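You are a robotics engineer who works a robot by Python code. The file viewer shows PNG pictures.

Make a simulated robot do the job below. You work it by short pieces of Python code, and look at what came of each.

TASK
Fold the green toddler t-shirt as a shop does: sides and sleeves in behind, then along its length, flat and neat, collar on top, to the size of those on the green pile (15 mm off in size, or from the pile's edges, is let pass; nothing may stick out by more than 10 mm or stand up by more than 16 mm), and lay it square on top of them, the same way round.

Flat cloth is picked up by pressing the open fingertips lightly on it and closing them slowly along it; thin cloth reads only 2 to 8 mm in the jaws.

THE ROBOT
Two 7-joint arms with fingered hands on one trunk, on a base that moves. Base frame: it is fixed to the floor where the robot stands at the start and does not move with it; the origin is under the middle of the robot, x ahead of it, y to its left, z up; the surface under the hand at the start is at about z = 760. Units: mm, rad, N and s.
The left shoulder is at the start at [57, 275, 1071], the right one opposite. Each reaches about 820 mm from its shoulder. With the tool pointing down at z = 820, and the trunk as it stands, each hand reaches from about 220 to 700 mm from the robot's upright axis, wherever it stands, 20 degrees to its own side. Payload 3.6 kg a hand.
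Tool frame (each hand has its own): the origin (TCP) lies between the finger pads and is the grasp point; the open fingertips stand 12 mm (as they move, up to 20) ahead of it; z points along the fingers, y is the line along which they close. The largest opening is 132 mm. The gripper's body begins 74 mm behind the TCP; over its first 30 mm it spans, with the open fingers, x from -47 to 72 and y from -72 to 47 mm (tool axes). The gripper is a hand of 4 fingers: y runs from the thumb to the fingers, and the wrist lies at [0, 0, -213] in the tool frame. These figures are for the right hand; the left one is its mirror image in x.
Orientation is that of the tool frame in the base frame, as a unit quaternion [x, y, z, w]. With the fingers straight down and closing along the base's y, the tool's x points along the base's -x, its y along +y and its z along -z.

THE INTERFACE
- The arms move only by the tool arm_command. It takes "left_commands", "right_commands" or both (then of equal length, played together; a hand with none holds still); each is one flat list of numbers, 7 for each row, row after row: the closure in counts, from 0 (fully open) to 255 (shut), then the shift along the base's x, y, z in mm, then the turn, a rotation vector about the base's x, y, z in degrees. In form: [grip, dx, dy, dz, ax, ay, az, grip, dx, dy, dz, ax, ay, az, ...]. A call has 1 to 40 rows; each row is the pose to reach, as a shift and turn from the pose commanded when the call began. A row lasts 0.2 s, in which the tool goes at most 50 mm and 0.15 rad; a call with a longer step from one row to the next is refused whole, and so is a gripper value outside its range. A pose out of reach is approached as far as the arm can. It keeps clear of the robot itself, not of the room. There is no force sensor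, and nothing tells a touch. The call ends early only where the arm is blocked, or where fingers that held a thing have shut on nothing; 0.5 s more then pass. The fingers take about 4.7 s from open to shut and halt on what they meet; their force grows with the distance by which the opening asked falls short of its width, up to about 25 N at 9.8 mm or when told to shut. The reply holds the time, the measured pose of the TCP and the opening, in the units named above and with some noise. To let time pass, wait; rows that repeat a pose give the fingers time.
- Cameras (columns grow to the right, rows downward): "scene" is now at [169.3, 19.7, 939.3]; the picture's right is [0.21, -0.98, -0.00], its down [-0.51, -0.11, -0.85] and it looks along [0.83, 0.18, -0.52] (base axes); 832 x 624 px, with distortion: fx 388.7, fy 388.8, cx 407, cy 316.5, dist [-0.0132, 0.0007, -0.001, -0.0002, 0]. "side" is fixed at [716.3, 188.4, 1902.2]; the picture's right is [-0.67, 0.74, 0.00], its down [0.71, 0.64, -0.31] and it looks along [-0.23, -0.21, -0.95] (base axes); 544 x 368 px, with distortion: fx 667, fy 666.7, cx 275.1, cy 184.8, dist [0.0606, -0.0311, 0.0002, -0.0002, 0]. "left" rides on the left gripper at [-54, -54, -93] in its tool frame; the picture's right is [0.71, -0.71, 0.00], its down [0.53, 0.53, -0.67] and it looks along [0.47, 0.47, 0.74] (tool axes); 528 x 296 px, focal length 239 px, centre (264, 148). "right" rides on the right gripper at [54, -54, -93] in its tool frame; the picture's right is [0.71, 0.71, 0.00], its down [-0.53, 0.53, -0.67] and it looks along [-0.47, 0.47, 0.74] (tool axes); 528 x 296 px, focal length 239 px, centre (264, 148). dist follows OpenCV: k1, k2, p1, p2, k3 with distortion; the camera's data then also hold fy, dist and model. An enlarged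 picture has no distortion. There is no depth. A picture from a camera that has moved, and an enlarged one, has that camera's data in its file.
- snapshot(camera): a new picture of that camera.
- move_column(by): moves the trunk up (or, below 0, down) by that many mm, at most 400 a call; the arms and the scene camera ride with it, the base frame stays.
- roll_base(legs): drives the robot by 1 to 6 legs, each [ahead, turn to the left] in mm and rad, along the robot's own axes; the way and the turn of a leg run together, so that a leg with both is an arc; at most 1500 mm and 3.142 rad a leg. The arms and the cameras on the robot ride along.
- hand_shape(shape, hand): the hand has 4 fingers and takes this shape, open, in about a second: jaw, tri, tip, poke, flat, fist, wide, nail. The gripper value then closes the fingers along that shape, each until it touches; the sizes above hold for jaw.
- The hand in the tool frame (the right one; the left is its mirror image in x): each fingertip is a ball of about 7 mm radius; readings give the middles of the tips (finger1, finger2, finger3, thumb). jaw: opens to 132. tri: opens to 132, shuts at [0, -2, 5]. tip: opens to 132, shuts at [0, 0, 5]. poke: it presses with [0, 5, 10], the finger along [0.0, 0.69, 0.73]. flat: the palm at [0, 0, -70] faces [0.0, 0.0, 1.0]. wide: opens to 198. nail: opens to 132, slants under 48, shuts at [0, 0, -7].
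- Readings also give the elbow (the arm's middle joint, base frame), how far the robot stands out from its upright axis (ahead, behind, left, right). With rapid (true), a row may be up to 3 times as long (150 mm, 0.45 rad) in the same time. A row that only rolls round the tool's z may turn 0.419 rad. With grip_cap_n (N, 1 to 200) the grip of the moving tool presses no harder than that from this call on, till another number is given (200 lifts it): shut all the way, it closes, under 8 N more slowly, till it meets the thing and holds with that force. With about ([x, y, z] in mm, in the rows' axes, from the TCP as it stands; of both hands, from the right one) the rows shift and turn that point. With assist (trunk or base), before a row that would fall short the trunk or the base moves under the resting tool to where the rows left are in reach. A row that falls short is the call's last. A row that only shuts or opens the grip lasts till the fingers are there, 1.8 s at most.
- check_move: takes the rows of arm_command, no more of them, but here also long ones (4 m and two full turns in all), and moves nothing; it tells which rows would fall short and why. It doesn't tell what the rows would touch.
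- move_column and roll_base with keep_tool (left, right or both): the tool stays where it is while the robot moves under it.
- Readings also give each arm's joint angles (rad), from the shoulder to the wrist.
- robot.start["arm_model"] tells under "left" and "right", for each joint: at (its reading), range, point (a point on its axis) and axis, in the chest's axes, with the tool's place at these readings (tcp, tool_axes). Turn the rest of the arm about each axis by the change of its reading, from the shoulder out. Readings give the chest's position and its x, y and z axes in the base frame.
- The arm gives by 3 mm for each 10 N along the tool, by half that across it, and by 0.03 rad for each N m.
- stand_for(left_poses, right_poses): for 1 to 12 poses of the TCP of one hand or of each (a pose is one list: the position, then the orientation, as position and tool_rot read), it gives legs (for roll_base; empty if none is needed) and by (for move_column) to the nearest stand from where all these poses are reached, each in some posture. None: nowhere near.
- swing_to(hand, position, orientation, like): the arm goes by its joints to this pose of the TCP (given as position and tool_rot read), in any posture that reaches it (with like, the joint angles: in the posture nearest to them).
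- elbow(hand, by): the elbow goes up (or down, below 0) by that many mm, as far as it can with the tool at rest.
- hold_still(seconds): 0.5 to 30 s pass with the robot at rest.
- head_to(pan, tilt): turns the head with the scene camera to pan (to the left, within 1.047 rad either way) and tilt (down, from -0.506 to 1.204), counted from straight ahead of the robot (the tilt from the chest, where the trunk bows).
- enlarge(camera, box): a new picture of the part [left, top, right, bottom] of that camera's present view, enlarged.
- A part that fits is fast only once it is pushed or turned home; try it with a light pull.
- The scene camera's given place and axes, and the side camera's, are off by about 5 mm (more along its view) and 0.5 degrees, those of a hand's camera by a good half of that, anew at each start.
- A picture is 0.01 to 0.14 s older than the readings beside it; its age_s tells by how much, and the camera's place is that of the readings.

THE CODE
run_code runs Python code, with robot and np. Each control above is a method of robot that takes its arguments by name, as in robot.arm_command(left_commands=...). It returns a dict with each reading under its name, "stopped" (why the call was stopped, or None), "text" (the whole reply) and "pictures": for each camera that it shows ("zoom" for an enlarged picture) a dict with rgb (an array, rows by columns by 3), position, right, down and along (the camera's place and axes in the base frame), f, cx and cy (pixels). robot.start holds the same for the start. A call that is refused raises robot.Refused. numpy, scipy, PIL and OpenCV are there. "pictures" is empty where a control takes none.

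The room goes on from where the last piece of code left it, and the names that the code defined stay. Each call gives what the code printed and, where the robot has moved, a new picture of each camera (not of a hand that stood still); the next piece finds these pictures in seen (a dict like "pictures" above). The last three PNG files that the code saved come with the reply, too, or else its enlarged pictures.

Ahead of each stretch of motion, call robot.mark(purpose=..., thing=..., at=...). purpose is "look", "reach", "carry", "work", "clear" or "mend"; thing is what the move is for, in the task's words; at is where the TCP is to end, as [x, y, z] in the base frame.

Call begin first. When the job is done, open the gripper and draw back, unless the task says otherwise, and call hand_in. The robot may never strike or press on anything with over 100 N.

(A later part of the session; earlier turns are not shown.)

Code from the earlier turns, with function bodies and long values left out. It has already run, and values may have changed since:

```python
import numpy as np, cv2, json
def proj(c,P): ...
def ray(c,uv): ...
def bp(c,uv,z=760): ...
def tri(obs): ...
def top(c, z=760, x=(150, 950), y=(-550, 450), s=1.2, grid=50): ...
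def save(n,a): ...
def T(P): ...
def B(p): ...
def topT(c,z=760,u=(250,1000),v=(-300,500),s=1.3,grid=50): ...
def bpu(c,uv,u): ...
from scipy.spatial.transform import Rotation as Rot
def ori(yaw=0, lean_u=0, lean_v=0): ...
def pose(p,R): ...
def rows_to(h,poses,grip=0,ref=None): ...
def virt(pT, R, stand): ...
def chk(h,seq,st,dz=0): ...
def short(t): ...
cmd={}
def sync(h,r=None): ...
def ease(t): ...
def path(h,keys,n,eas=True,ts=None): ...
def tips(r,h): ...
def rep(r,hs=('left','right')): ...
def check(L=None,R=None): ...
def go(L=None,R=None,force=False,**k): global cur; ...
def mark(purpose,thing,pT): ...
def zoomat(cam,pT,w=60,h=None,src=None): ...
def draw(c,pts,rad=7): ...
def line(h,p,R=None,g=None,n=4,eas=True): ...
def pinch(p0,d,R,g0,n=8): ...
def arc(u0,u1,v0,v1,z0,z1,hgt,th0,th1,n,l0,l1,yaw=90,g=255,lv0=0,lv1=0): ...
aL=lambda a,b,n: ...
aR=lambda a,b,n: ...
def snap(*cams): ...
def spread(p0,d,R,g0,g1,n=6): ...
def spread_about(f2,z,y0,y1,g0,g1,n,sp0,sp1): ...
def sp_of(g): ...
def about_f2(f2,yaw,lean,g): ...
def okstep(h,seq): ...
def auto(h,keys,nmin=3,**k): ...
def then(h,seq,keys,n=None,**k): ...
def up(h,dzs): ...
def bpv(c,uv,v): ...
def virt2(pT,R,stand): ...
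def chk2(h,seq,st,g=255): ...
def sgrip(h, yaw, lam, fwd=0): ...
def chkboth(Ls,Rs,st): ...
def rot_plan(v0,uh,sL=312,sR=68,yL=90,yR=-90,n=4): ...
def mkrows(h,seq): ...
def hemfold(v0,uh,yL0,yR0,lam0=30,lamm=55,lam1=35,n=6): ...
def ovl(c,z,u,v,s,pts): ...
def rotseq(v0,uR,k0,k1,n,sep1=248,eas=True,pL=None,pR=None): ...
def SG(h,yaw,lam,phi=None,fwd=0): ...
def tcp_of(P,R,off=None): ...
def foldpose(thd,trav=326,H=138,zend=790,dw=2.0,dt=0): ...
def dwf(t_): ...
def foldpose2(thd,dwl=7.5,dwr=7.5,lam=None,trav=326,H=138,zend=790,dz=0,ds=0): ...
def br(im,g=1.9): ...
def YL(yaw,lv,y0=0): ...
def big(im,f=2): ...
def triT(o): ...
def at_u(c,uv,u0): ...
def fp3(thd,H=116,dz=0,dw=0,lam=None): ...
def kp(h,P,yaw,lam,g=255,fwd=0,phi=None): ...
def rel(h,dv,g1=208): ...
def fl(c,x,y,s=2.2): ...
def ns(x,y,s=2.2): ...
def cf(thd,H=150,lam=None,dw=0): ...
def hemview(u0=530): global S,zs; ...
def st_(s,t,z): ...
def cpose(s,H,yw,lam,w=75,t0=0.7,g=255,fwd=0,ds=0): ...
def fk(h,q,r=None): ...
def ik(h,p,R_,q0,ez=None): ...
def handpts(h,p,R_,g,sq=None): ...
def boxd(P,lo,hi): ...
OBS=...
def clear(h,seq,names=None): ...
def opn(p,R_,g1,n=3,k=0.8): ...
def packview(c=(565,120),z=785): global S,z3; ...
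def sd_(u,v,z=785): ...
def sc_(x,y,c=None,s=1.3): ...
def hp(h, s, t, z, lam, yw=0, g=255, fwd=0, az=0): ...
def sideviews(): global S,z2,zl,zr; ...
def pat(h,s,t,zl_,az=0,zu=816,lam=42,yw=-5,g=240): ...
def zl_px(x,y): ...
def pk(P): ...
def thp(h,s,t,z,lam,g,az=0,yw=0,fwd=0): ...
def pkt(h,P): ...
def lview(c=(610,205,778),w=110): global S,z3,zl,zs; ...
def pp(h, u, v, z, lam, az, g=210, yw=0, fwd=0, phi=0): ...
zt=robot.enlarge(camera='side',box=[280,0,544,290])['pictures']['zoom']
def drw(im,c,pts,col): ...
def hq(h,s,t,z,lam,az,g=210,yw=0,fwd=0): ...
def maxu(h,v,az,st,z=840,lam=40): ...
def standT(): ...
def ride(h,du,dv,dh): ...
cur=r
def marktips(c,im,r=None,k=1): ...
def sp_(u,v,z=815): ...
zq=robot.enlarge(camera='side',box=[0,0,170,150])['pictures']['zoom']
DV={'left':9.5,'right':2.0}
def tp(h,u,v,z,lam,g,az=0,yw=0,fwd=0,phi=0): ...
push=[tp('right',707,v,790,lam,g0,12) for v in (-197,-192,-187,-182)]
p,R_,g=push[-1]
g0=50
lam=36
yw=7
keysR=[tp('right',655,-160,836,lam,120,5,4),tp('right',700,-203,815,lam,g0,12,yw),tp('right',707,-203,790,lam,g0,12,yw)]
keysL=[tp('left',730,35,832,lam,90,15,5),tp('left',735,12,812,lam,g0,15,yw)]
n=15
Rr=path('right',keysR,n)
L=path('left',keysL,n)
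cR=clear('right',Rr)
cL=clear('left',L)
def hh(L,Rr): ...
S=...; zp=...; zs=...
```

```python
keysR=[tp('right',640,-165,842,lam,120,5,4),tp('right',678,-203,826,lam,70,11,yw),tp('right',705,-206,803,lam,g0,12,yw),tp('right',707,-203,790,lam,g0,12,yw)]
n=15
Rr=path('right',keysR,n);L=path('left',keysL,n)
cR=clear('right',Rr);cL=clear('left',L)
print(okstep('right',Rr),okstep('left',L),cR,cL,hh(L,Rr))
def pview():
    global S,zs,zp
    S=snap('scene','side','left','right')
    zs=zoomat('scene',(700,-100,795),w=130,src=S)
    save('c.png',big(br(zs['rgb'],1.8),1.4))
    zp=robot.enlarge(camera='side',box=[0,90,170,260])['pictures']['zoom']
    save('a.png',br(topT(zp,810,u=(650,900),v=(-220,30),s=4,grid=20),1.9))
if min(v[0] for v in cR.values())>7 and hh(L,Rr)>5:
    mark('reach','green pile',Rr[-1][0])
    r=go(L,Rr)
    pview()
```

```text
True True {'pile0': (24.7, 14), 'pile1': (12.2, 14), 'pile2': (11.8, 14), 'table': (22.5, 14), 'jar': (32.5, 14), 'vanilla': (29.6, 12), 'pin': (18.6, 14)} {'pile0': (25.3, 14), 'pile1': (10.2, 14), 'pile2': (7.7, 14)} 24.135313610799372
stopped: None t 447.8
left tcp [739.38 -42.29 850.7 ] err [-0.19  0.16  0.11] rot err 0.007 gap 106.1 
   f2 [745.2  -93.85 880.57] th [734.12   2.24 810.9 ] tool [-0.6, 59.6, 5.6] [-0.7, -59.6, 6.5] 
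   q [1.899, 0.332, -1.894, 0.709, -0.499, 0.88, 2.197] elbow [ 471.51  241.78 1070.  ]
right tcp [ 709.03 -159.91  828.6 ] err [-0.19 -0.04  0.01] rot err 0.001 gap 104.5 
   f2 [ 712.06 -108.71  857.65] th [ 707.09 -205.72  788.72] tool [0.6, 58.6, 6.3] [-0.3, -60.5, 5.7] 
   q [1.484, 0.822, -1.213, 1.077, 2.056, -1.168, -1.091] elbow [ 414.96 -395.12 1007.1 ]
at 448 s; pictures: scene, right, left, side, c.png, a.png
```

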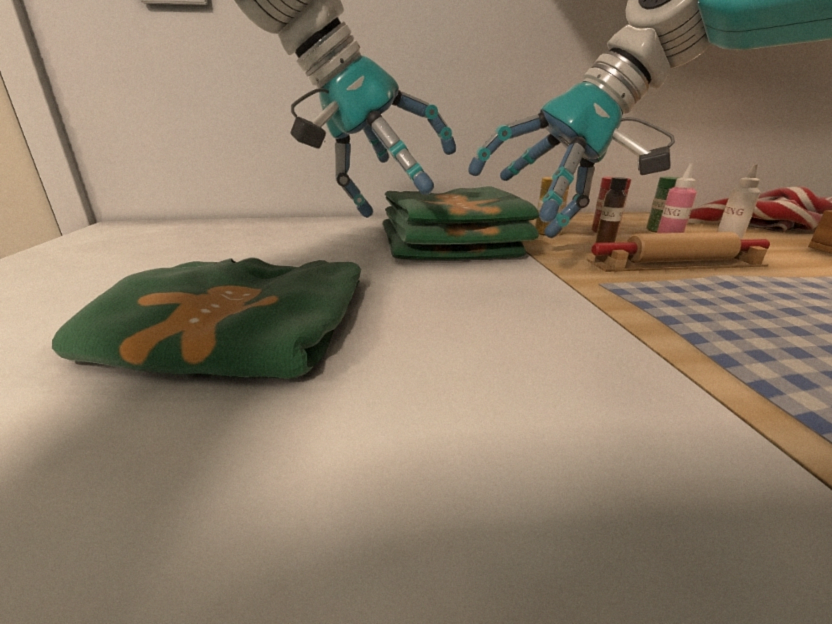

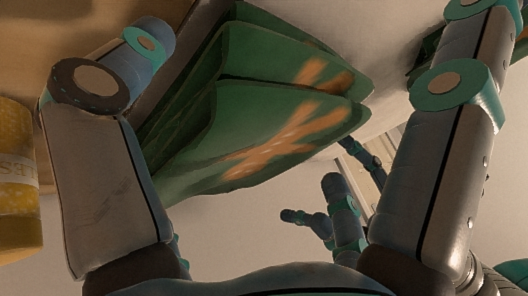

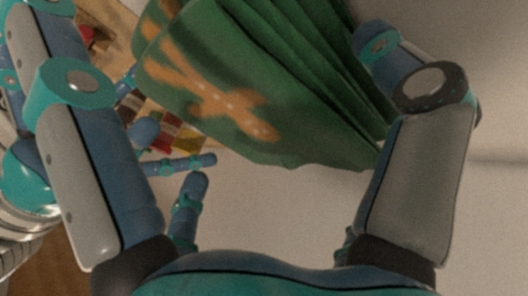

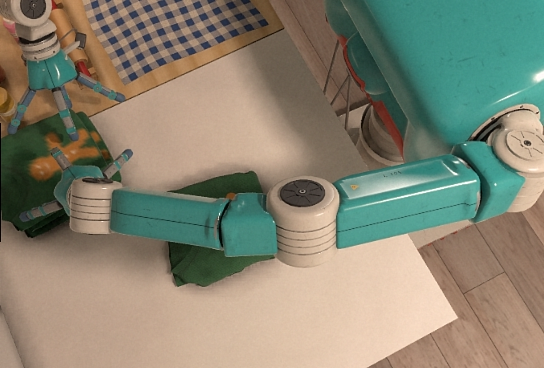

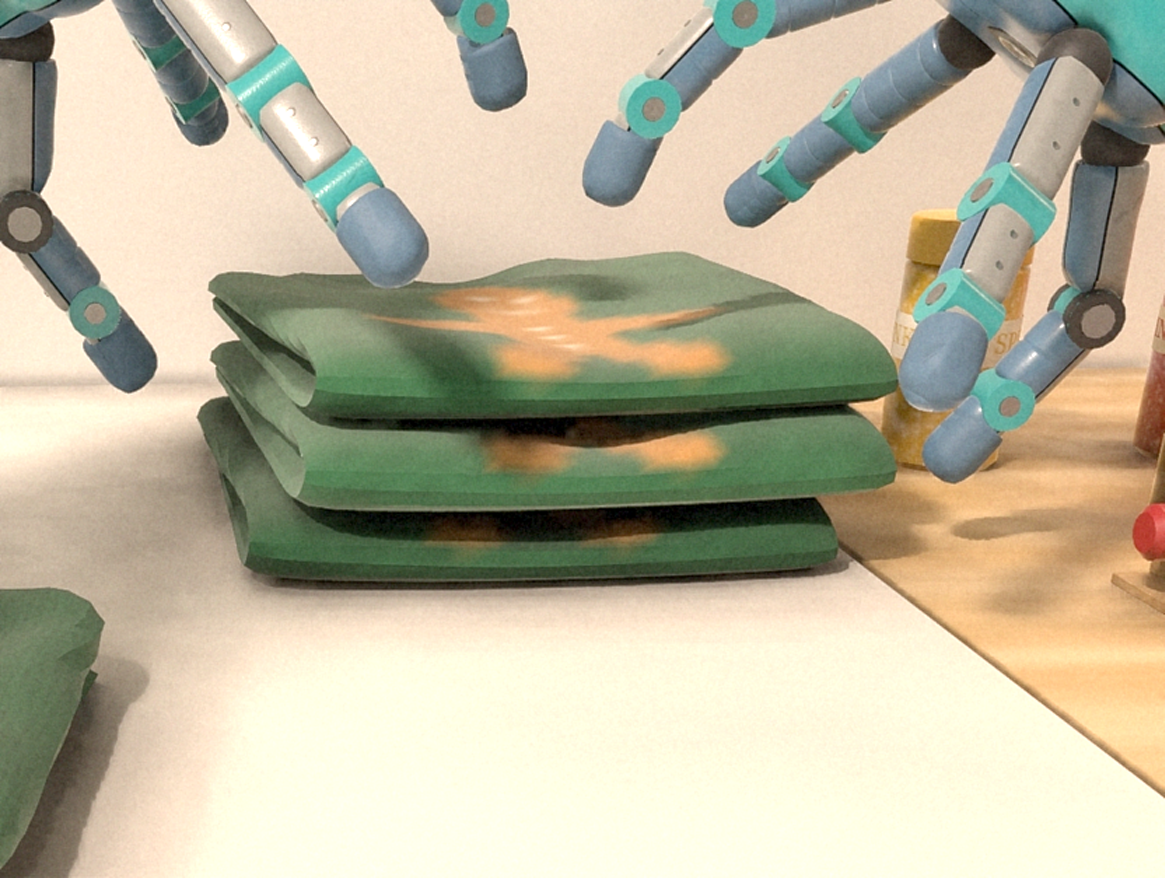

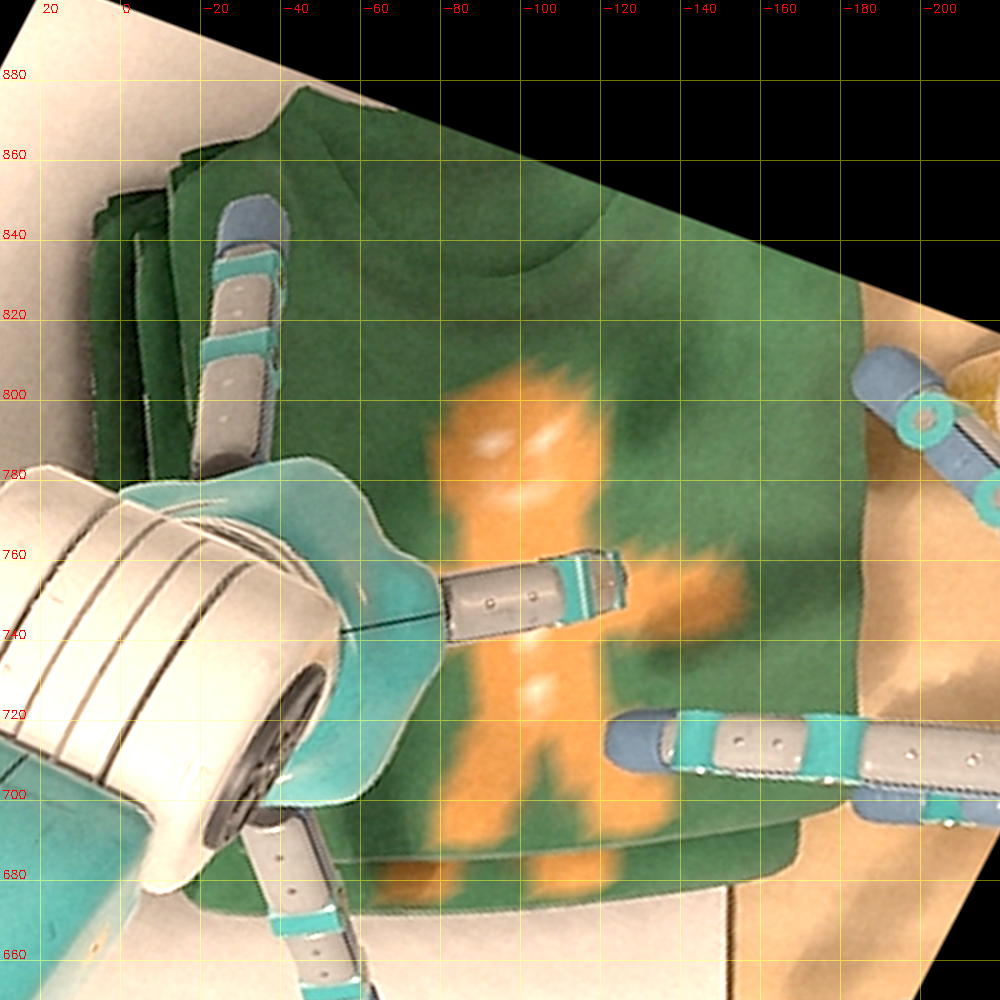

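```python
Rr=[tp('right',707,v,790,lam,g0,12,yw) for v in (-197,-192,-188,-184.5,-181.5)]
print(hh([cmd['left']]*5,Rr))
mark('mend','green pile',Rr[-1][0])
r=go(None,Rr)
pview()
```

```text
16.287847884352253
stopped: None t 449.2
right tcp [ 708.9  -138.43  828.8 ] err [-0.31 -0.06  0.21] rot err 0.002 gap 106.1 
   f2 [711.93 -87.18 857.75] th [ 707.3  -184.54  789.63] tool [0.6, 58.6, 6.3] [-0.7, -60.3, 5.1] 
   q [1.496, 0.789, -1.215, 1.087, 2.035, -1.147, -1.047] elbow [ 419.86 -384.69 1007.  ]
at 449 s; pictures: scene, right, side, c.png, a.png
```

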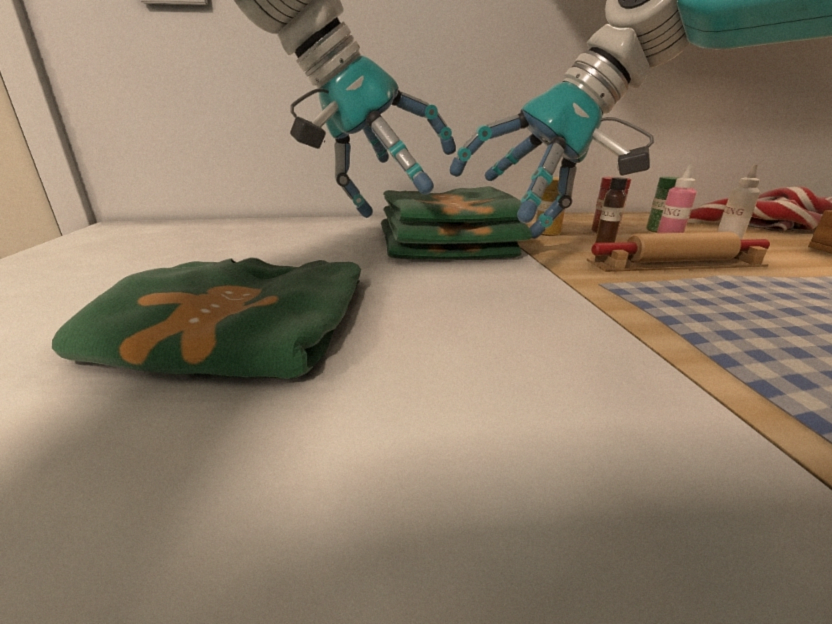

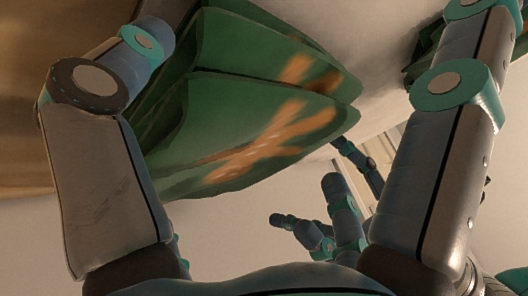

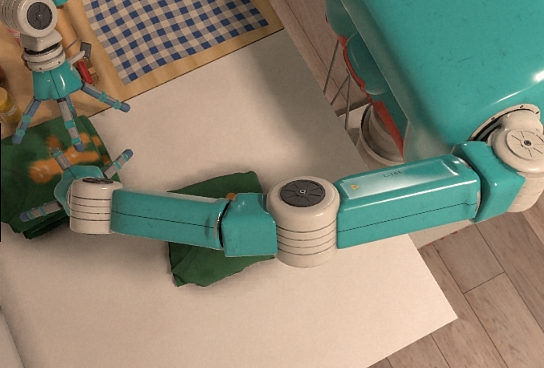

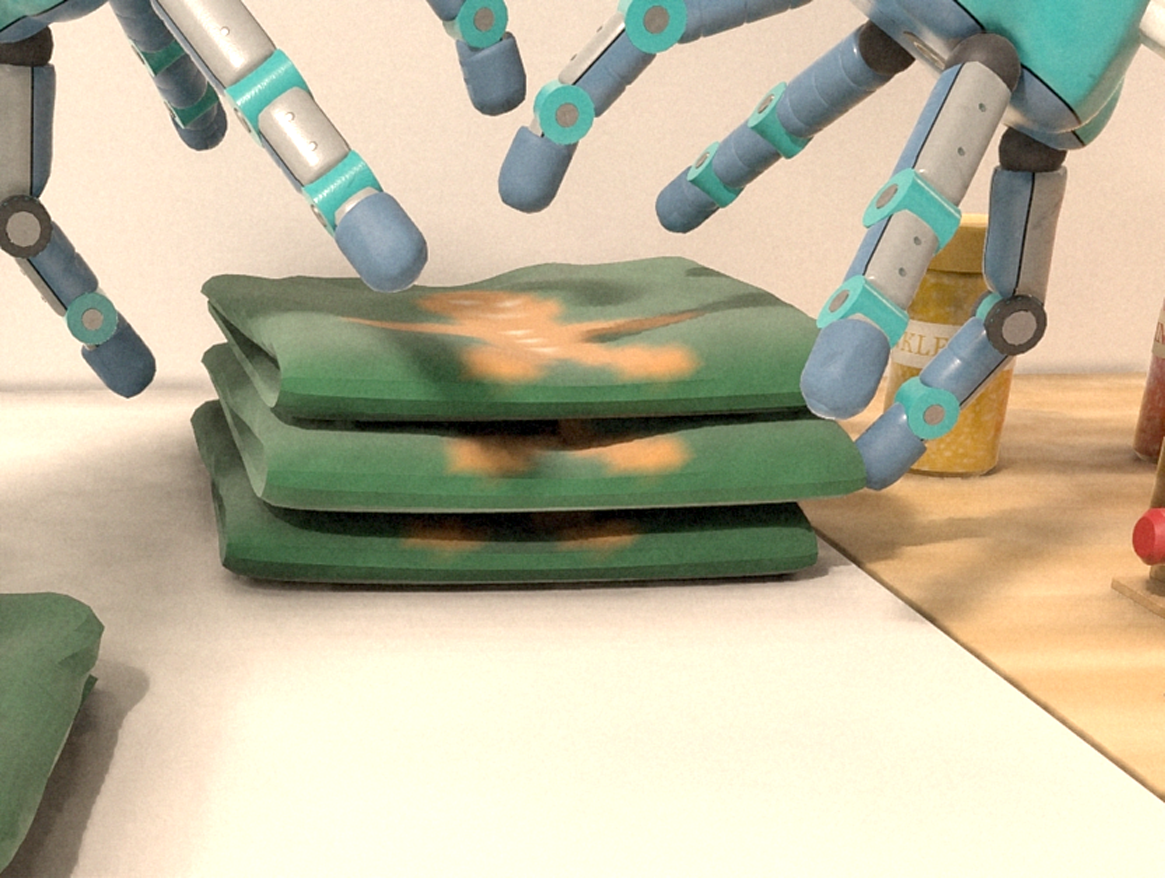

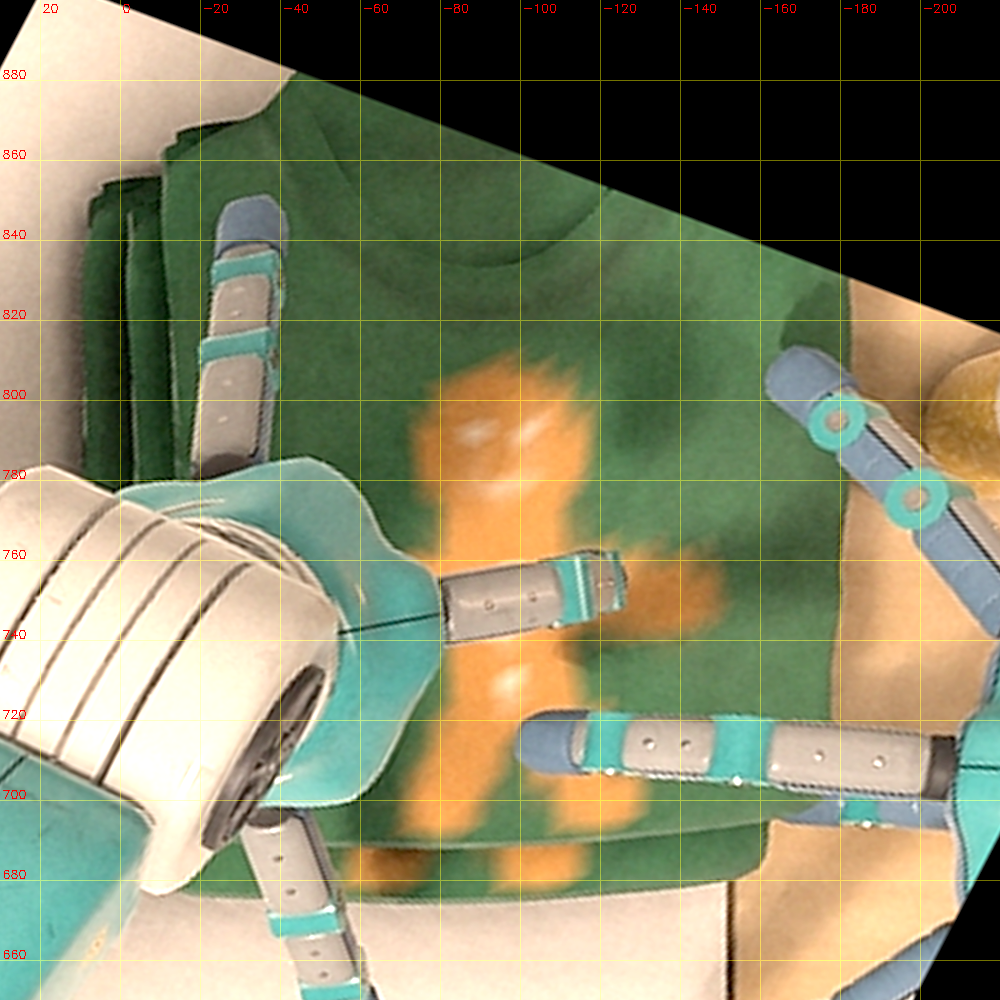

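```python
g1=125
Rr=path('right',[tp('right',712,-195,793,lam,62,12,yw),tp('right',735,-197,809,lam,105,13,yw),tp('right',742,-193,811,lam,g1,14,yw)],8)
L=path('left',[tp('left',733,-3,811.5,lam,g1,15,yw)],8)
Rr+=[tp('right',742,v,811,lam,g1,14,yw) for v in (-189,-186,-184)]
L+=[tp('left',733,v,811.5,lam,g1,15,yw) for v in (-7.5,-11,-13.5)]
print(hh(L,Rr),clear('right',Rr),okstep('left',L),okstep('right',Rr))
mark('mend','green pile',Rr[-1][0])
r=go(L,Rr)
pview()
save('b.png',np.vstack([big(br(np.ascontiguousarray(S['left']['rgb'][::-1,::-1]),2.0),2),big(br(np.ascontiguousarray(S['right']['rgb'][::-1,::-1]),2.0),2)]))
```

```text
13.544580826104607 {'pile0': (9.3, 0), 'pile1': (-5.2, 0), 'pile2': (-7.8, 10), 'table': (23.0, 0), 'jar': (31.1, 7), 'vanilla': (28.1, 5), 'pin': (21.6, 0)} True True
stopped: None t 451.8
left tcp [735.52 -51.49 839.1 ] err [-0.31  0.79  0.34] rot err 0.007 gap 67.5 
   f2 [741.25 -87.93 858.01] th [731.74 -21.07 810.93] tool [1.0, 41.0, 6.0] [-0.7, -41.3, 5.2] 
   q [1.89, 0.309, -1.897, 0.707, -0.506, 0.855, 2.21] elbow [ 471.4   236.31 1063.9 ]
right tcp [ 744.67 -157.45  838.7 ] err [ 0.36 -0.78  0.44] rot err 0.002 gap 67.9 
   f2 [ 748.31 -122.12  857.64] th [ 742.16 -187.34  810.69] tool [0.1, 39.9, 5.3] [0.2, -40.7, 5.3] 
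   q [1.548, 0.689, -1.211, 0.792, 2.077, -1.241, -1.182] elbow [ 433.56 -353.01 1011.2 ]
at 452 s; pictures: scene, right, left, side, c.png, a.png, b.png
```

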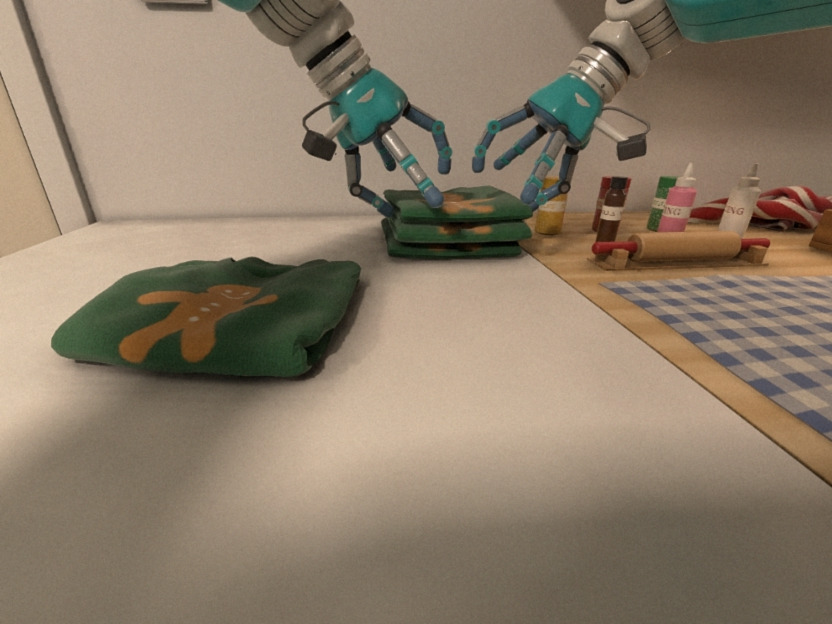

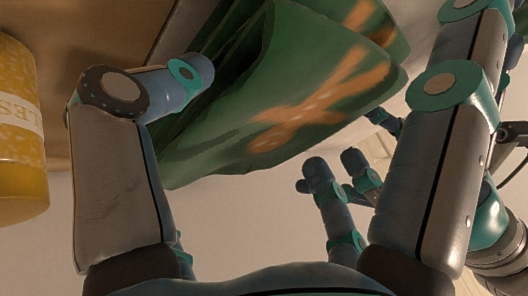

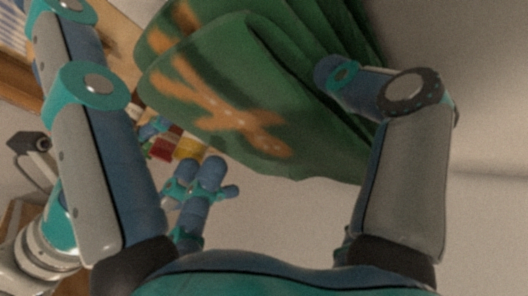

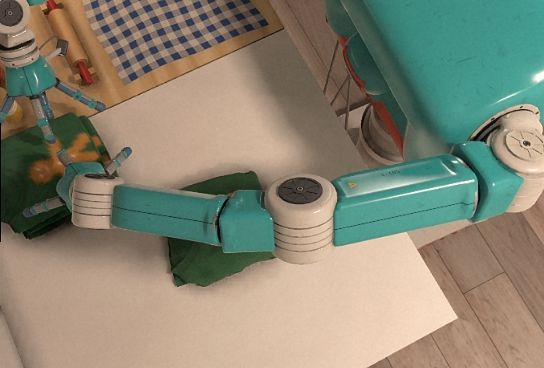

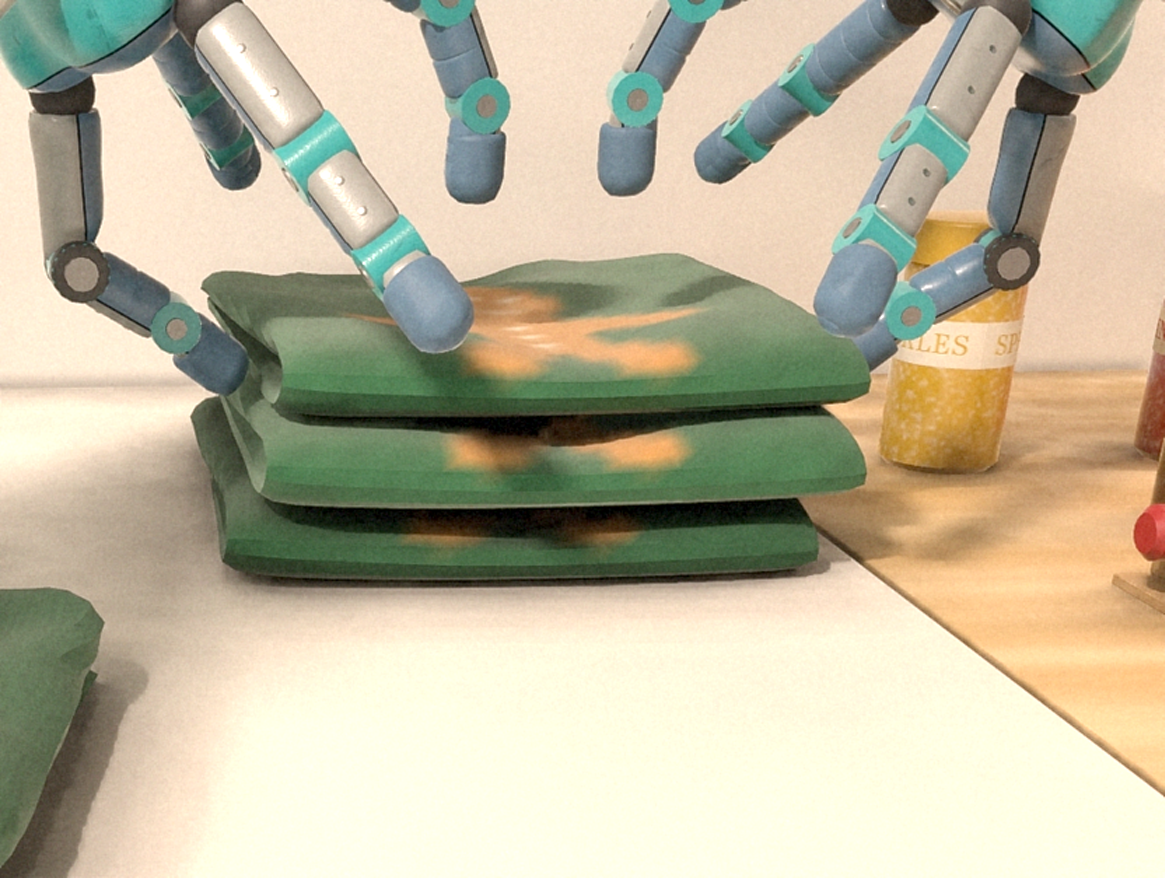

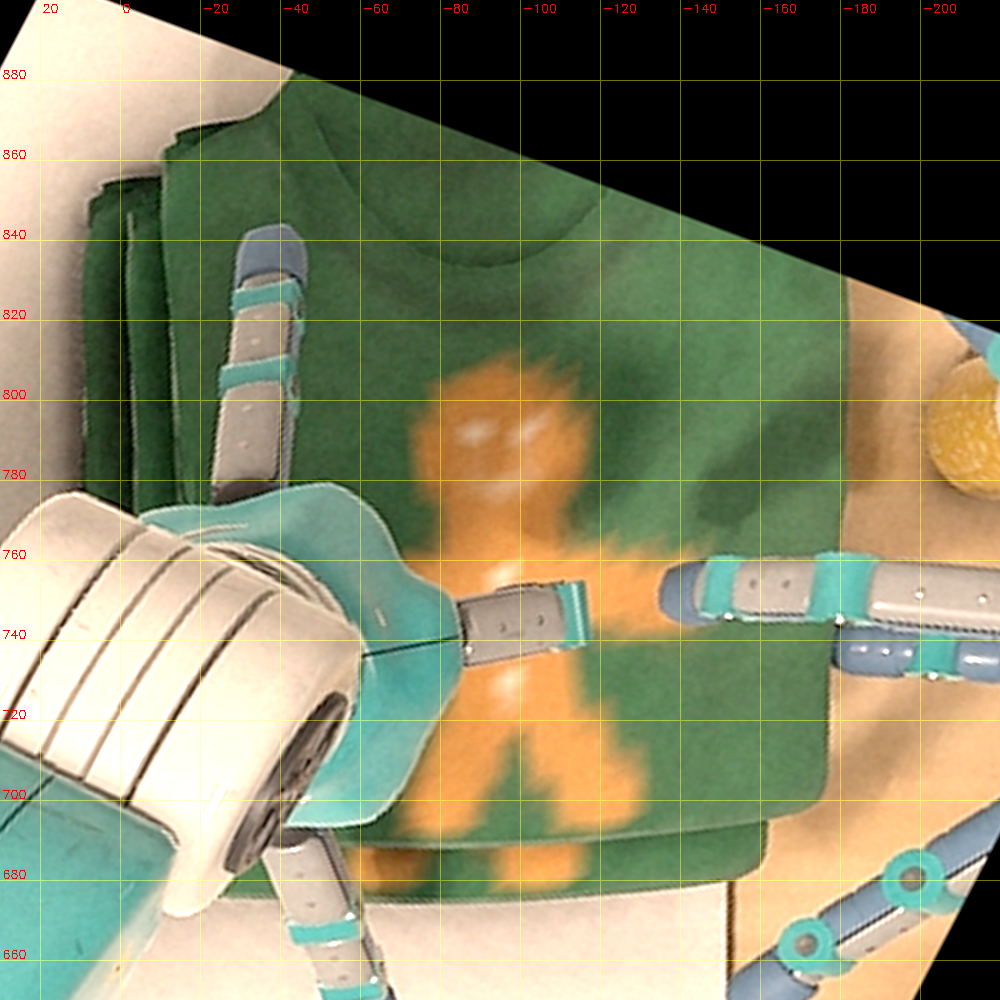

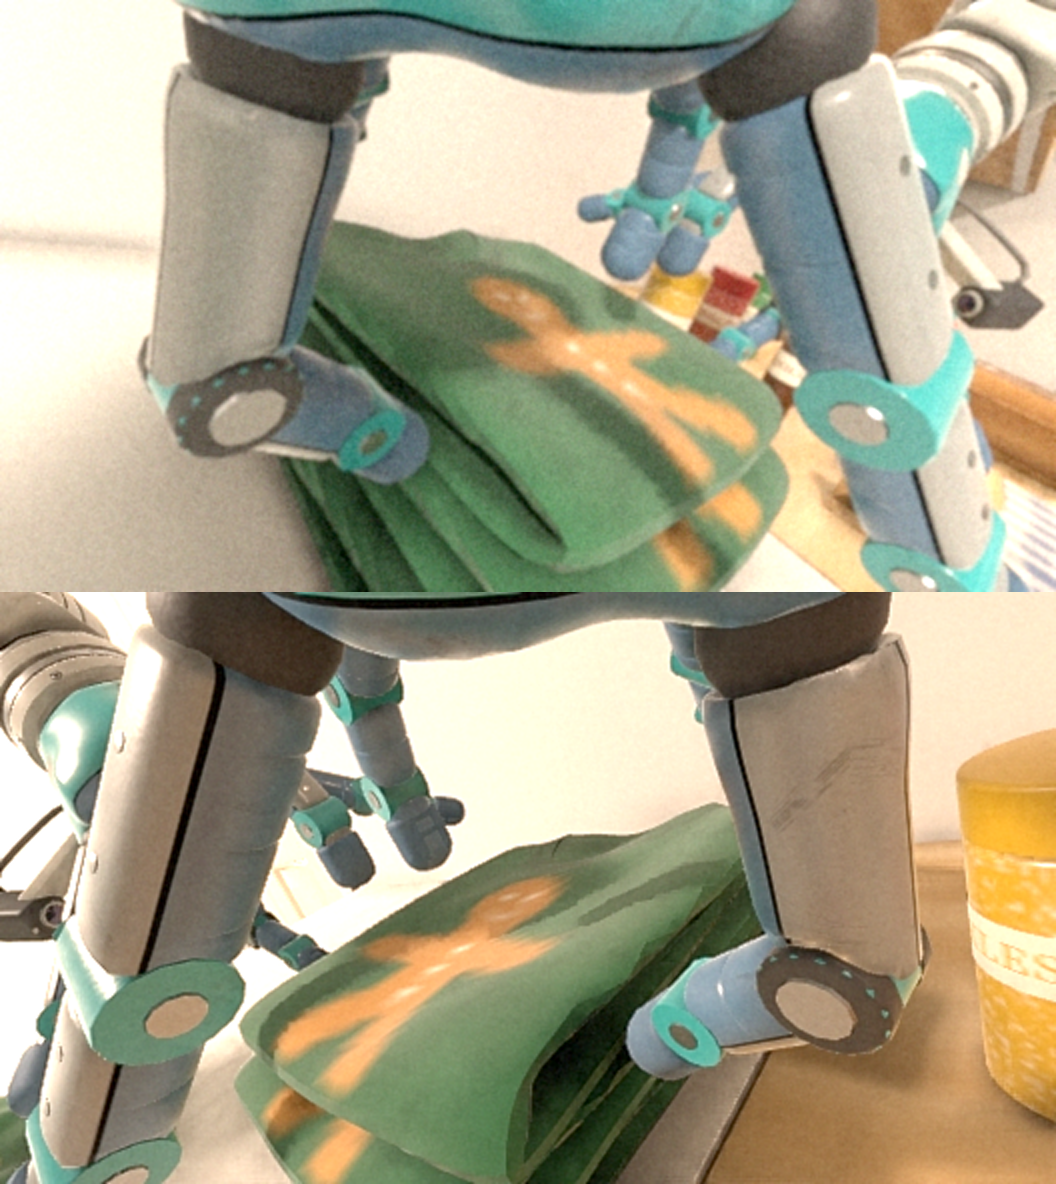

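```python
ks=[0,0.12,0.32,0.55,0.78,0.94,1]
L=[tp('left',733-13*k,-14.5+10*k,811.5+0.7*min(1,k*4),lam,g1,15,yw) for k in ks]
Rr=[tp('right',742-17.5*k,-183+10*k,811+0.7*min(1,k*4),lam,g1,14,yw) for k in ks]
mark('mend','green pile',Rr[-1][0])
r=go(L,Rr)
pview()
```

```text
stopped: None t 453.6
left tcp [723.14 -43.05 839.5 ] err [0.32 0.24 0.04] rot err 0.007 gap 66.7 
   f2 [728.86 -79.49 858.4 ] th [720.44 -13.25 812.35] tool [1.0, 41.0, 6.0] [0.3, -40.1, 4.9] 
   q [1.922, 0.387, -1.92, 0.874, -0.518, 0.777, 2.253] elbow [ 472.69  255.96 1081.  ]
right tcp [ 727.03 -145.72  839.  ] err [ 0.22 -0.05  0.04] rot err 0.004 gap 67.1 
   f2 [ 730.61 -110.43  858.03] th [ 724.7  -173.84  811.27] tool [0.1, 39.9, 5.3] [0.3, -39.1, 6.0] 
   q [1.527, 0.754, -1.213, 0.972, 2.053, -1.183, -1.079] elbow [ 426.07 -372.91 1011.  ]
at 454 s; pictures: scene, right, left, side, c.png, a.png
```

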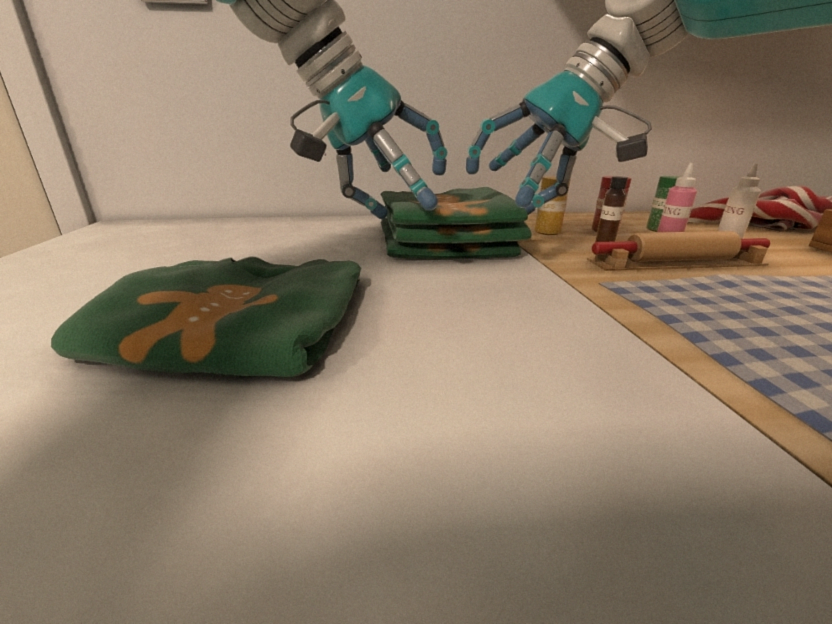

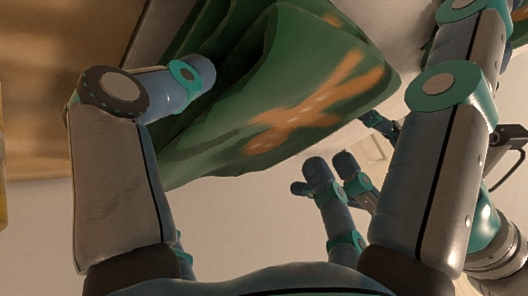

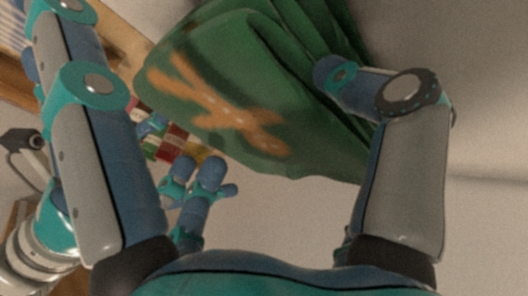

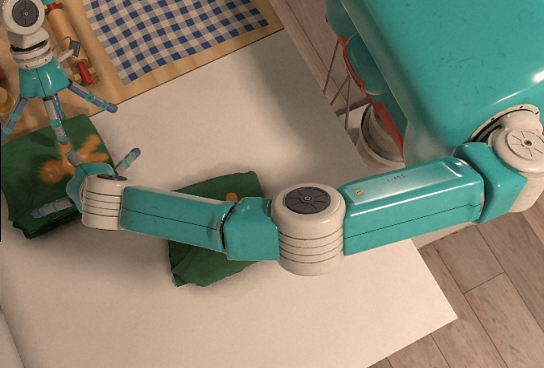

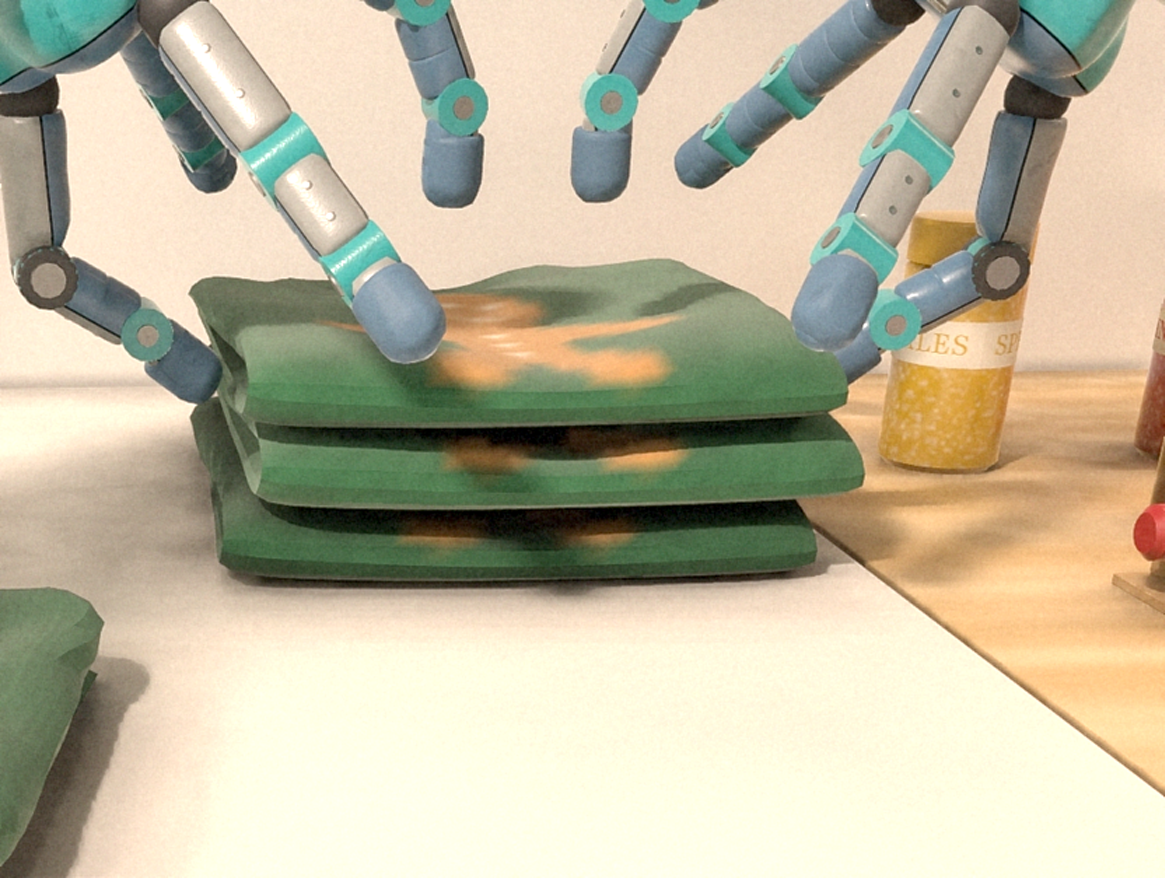

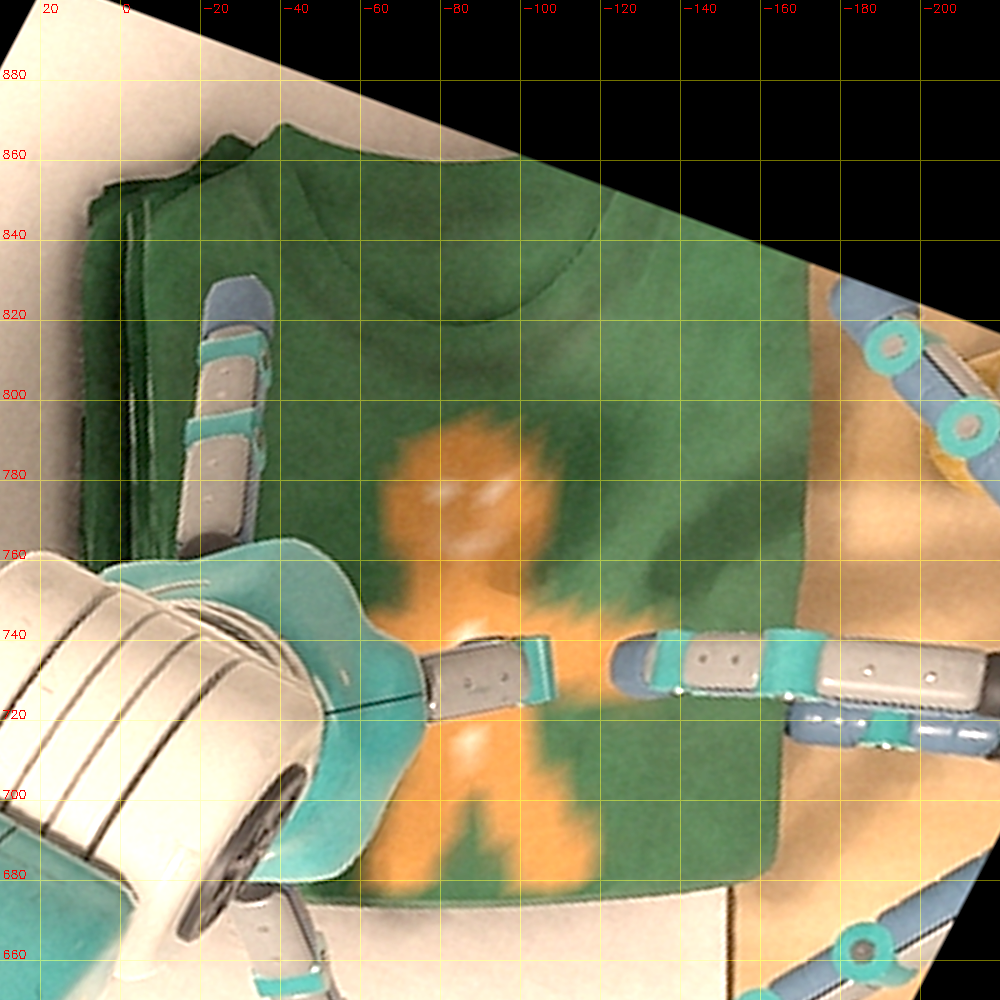

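```python
zt2=robot.enlarge(camera='side',box=[300,20,460,240])['pictures']['zoom']
print(zt['rgb'].shape,zt['f'],zt2['rgb'].shape,zt2['f'])
im=big(br(zt2['rgb'],1.8),2.5);save('a.png',im)
save('b.png',big(br(zt['rgb'],1.8),2.5))
print(cur['text'])
```

```text
(371, 544, 3) 856.1 (371, 544, 3) 1127.8
time: 453.6
left_position: [663.8, -290.1, 839.5]
left_tool_rot: [0.947, -0.1, 0.005, 0.306]
left_finger_gap: 66.7
left_shape: tip
left_fingertips: [[-92.4, -0.3, -5.8], [1.0, 41.0, 6.0], [95.3, -0.6, -7.8], [0.3, -40.1, 4.9]]
left_joint angles: [1.922, 0.387, -1.92, 0.874, -0.518, 0.777, 2.253]
left_elbow: [532.0, 77.0, 1081.0]
right_position: [632.0, -387.8, 839.0]
right_tool_rot: [0.222, 0.924, 0.29, 0.108]
right_finger_gap: 67.1
right_shape: tip
right_fingertips: [[91.5, -0.1, -6.6], [0.1, 39.9, 5.3], [-96.1, -0.3, -9.2], [0.3, -39.1, 6.0]]
right_joint angles: [1.527, 0.754, -1.213, 0.972, 2.053, -1.183, -1.079]
right_elbow: [271.1, -497.1, 1011.0]
left joints allow a turn about the tool's z of: [5.411, -1.222]
right joints allow a turn about the tool's z of: [4.363, -1.92]
trunk travel left (down, up): [-277.0, 399.0]
robot x, y, heading: [92.4, 2.7, -0.405]
stands out: [750.0, 260.0, 340.0, 450.0]
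chest position: [116.1, -10.8, 998.7]
chest axes: [[0.912, -0.3936, -0.1155], [0.3962, 0.9181, 0.0001], [0.1061, -0.0459, 0.9933]]
head pan, tilt: [-0.049, 0.45]
at 454 s; pictures: a.png, b.png
```

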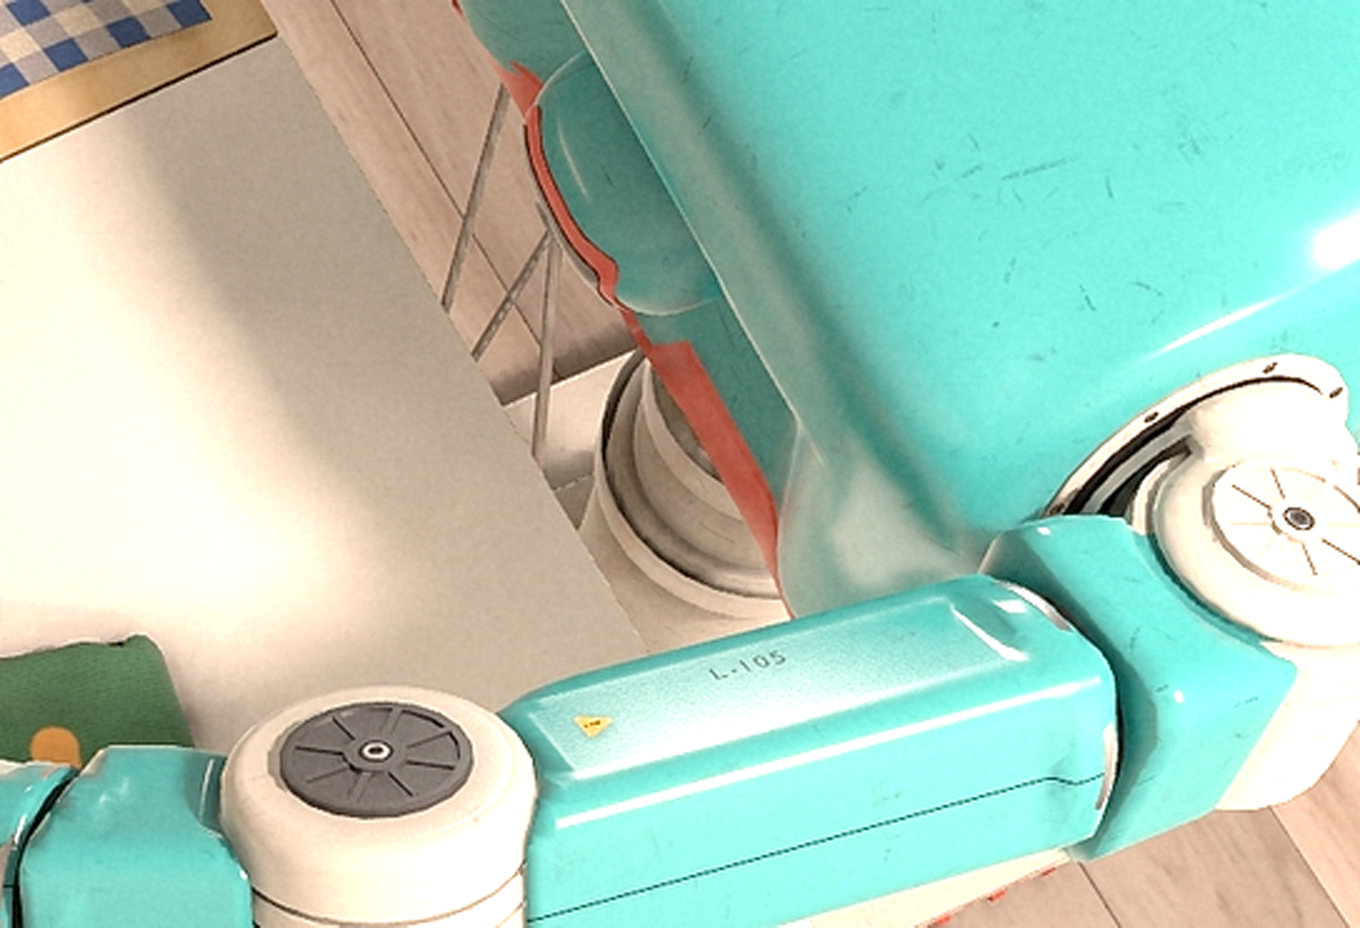

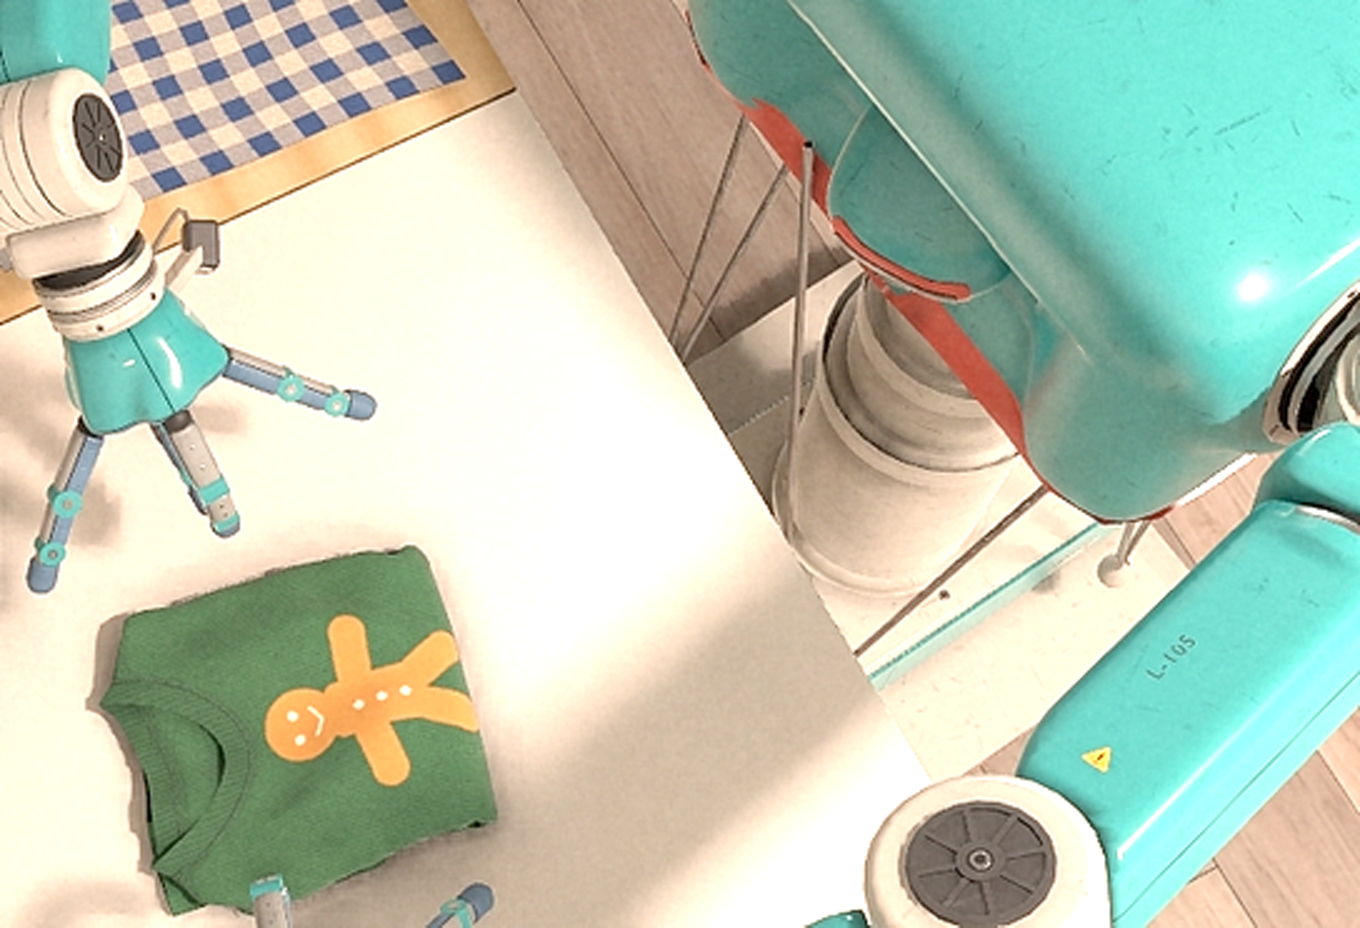

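```python
def robray(c,xy,st):
    o=T(c['position']);d=T(ray(c,(xy[0]/2.5,xy[1]/2.5)));Rz=Rot.from_rotvec([0,0,-np.radians(st[2])])
    return Rz.apply(o-[st[0],st[1],0]),Rz.apply(d)
sA=(31.3,19.0,6.74);sB=(86.2,29.0,-3.0)
def line3(a1,a2,b1,b2):
    oa,d1=robray(zt,a1,sA);_,d2=robray(zt,a2,sA);ob,e1=robray(zt2,b1,sB);_,e2=robray(zt2,b2,sB)
    na=np.cross(d1,d2);nb=np.cross(e1,e2)
    for z in (900,850,800,760,720,600,400):
        xy=np.linalg.solve([na[:2],nb[:2]],[na@oa-na[2]*z,nb@ob-nb[2]*z]);print('  z',z,xy.round(0))
print('strut 3');line3((808,150),(790,535),(555,250),(537,455))
print('strut 2');line3((785,170),(686,355),(548,237),(476,355))
print('strut 1');line3((744,120),(673,335),(505,90),(446,303))
def pt3(a,b):
    oa,d=robray(zt,a,sA);ob,e=robray(zt2,b,sB)
    t=np.linalg.lstsq(np.c_[d,-e],ob-oa,rcond=None)[0];return (oa+d*t[0]).round(0),np.linalg.norm(oa+d*t[0]-ob-e*t[1]).round(1)
print('red corner L',pt3((1025,450),(778,550)),'red R',pt3((760,102),(518,65)))
for z in (760,800,850,900):
    o,d=robray(zt,(808,145),sA);print(z,(o+d*(z-o[2])/d[2]).round(0))
```

```text
strut 3
  z 900 [ 104. -105.]
  z 850 [111. -87.]
  z 800 [118. -69.]
  z 760 [123. -55.]
  z 720 [129. -41.]
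  z 600 [145.   1.]
  z 400 [172.  72.]
strut 2
  z 900 [ -78. -171.]
  z 850 [ -62. -169.]
  z 800 [ -46. -167.]
  z 760 [ -33. -165.]
  z 720 [ -20. -163.]
  z 600 [  19. -158.]
  z 400 [  85. -150.]
strut 1
  z 900 [ 107. -124.]
  z 850 [ 108. -126.]
  z 800 [ 109. -129.]
  z 760 [ 110. -131.]
  z 720 [ 111. -133.]
  z 600 [ 114. -138.]
  z 400 [ 119. -148.]
red corner L (array([126., 142., 799.]), np.float64(8.9)) red R (array([ 116., -117.,  797.]), np.float64(0.2))
760 [ 93. -92. 760.]
800 [112. -77. 800.]
850 [135. -58. 850.]
900 [158. -40. 900.]
at 454 s; pictures: none, as the robot has not moved
```

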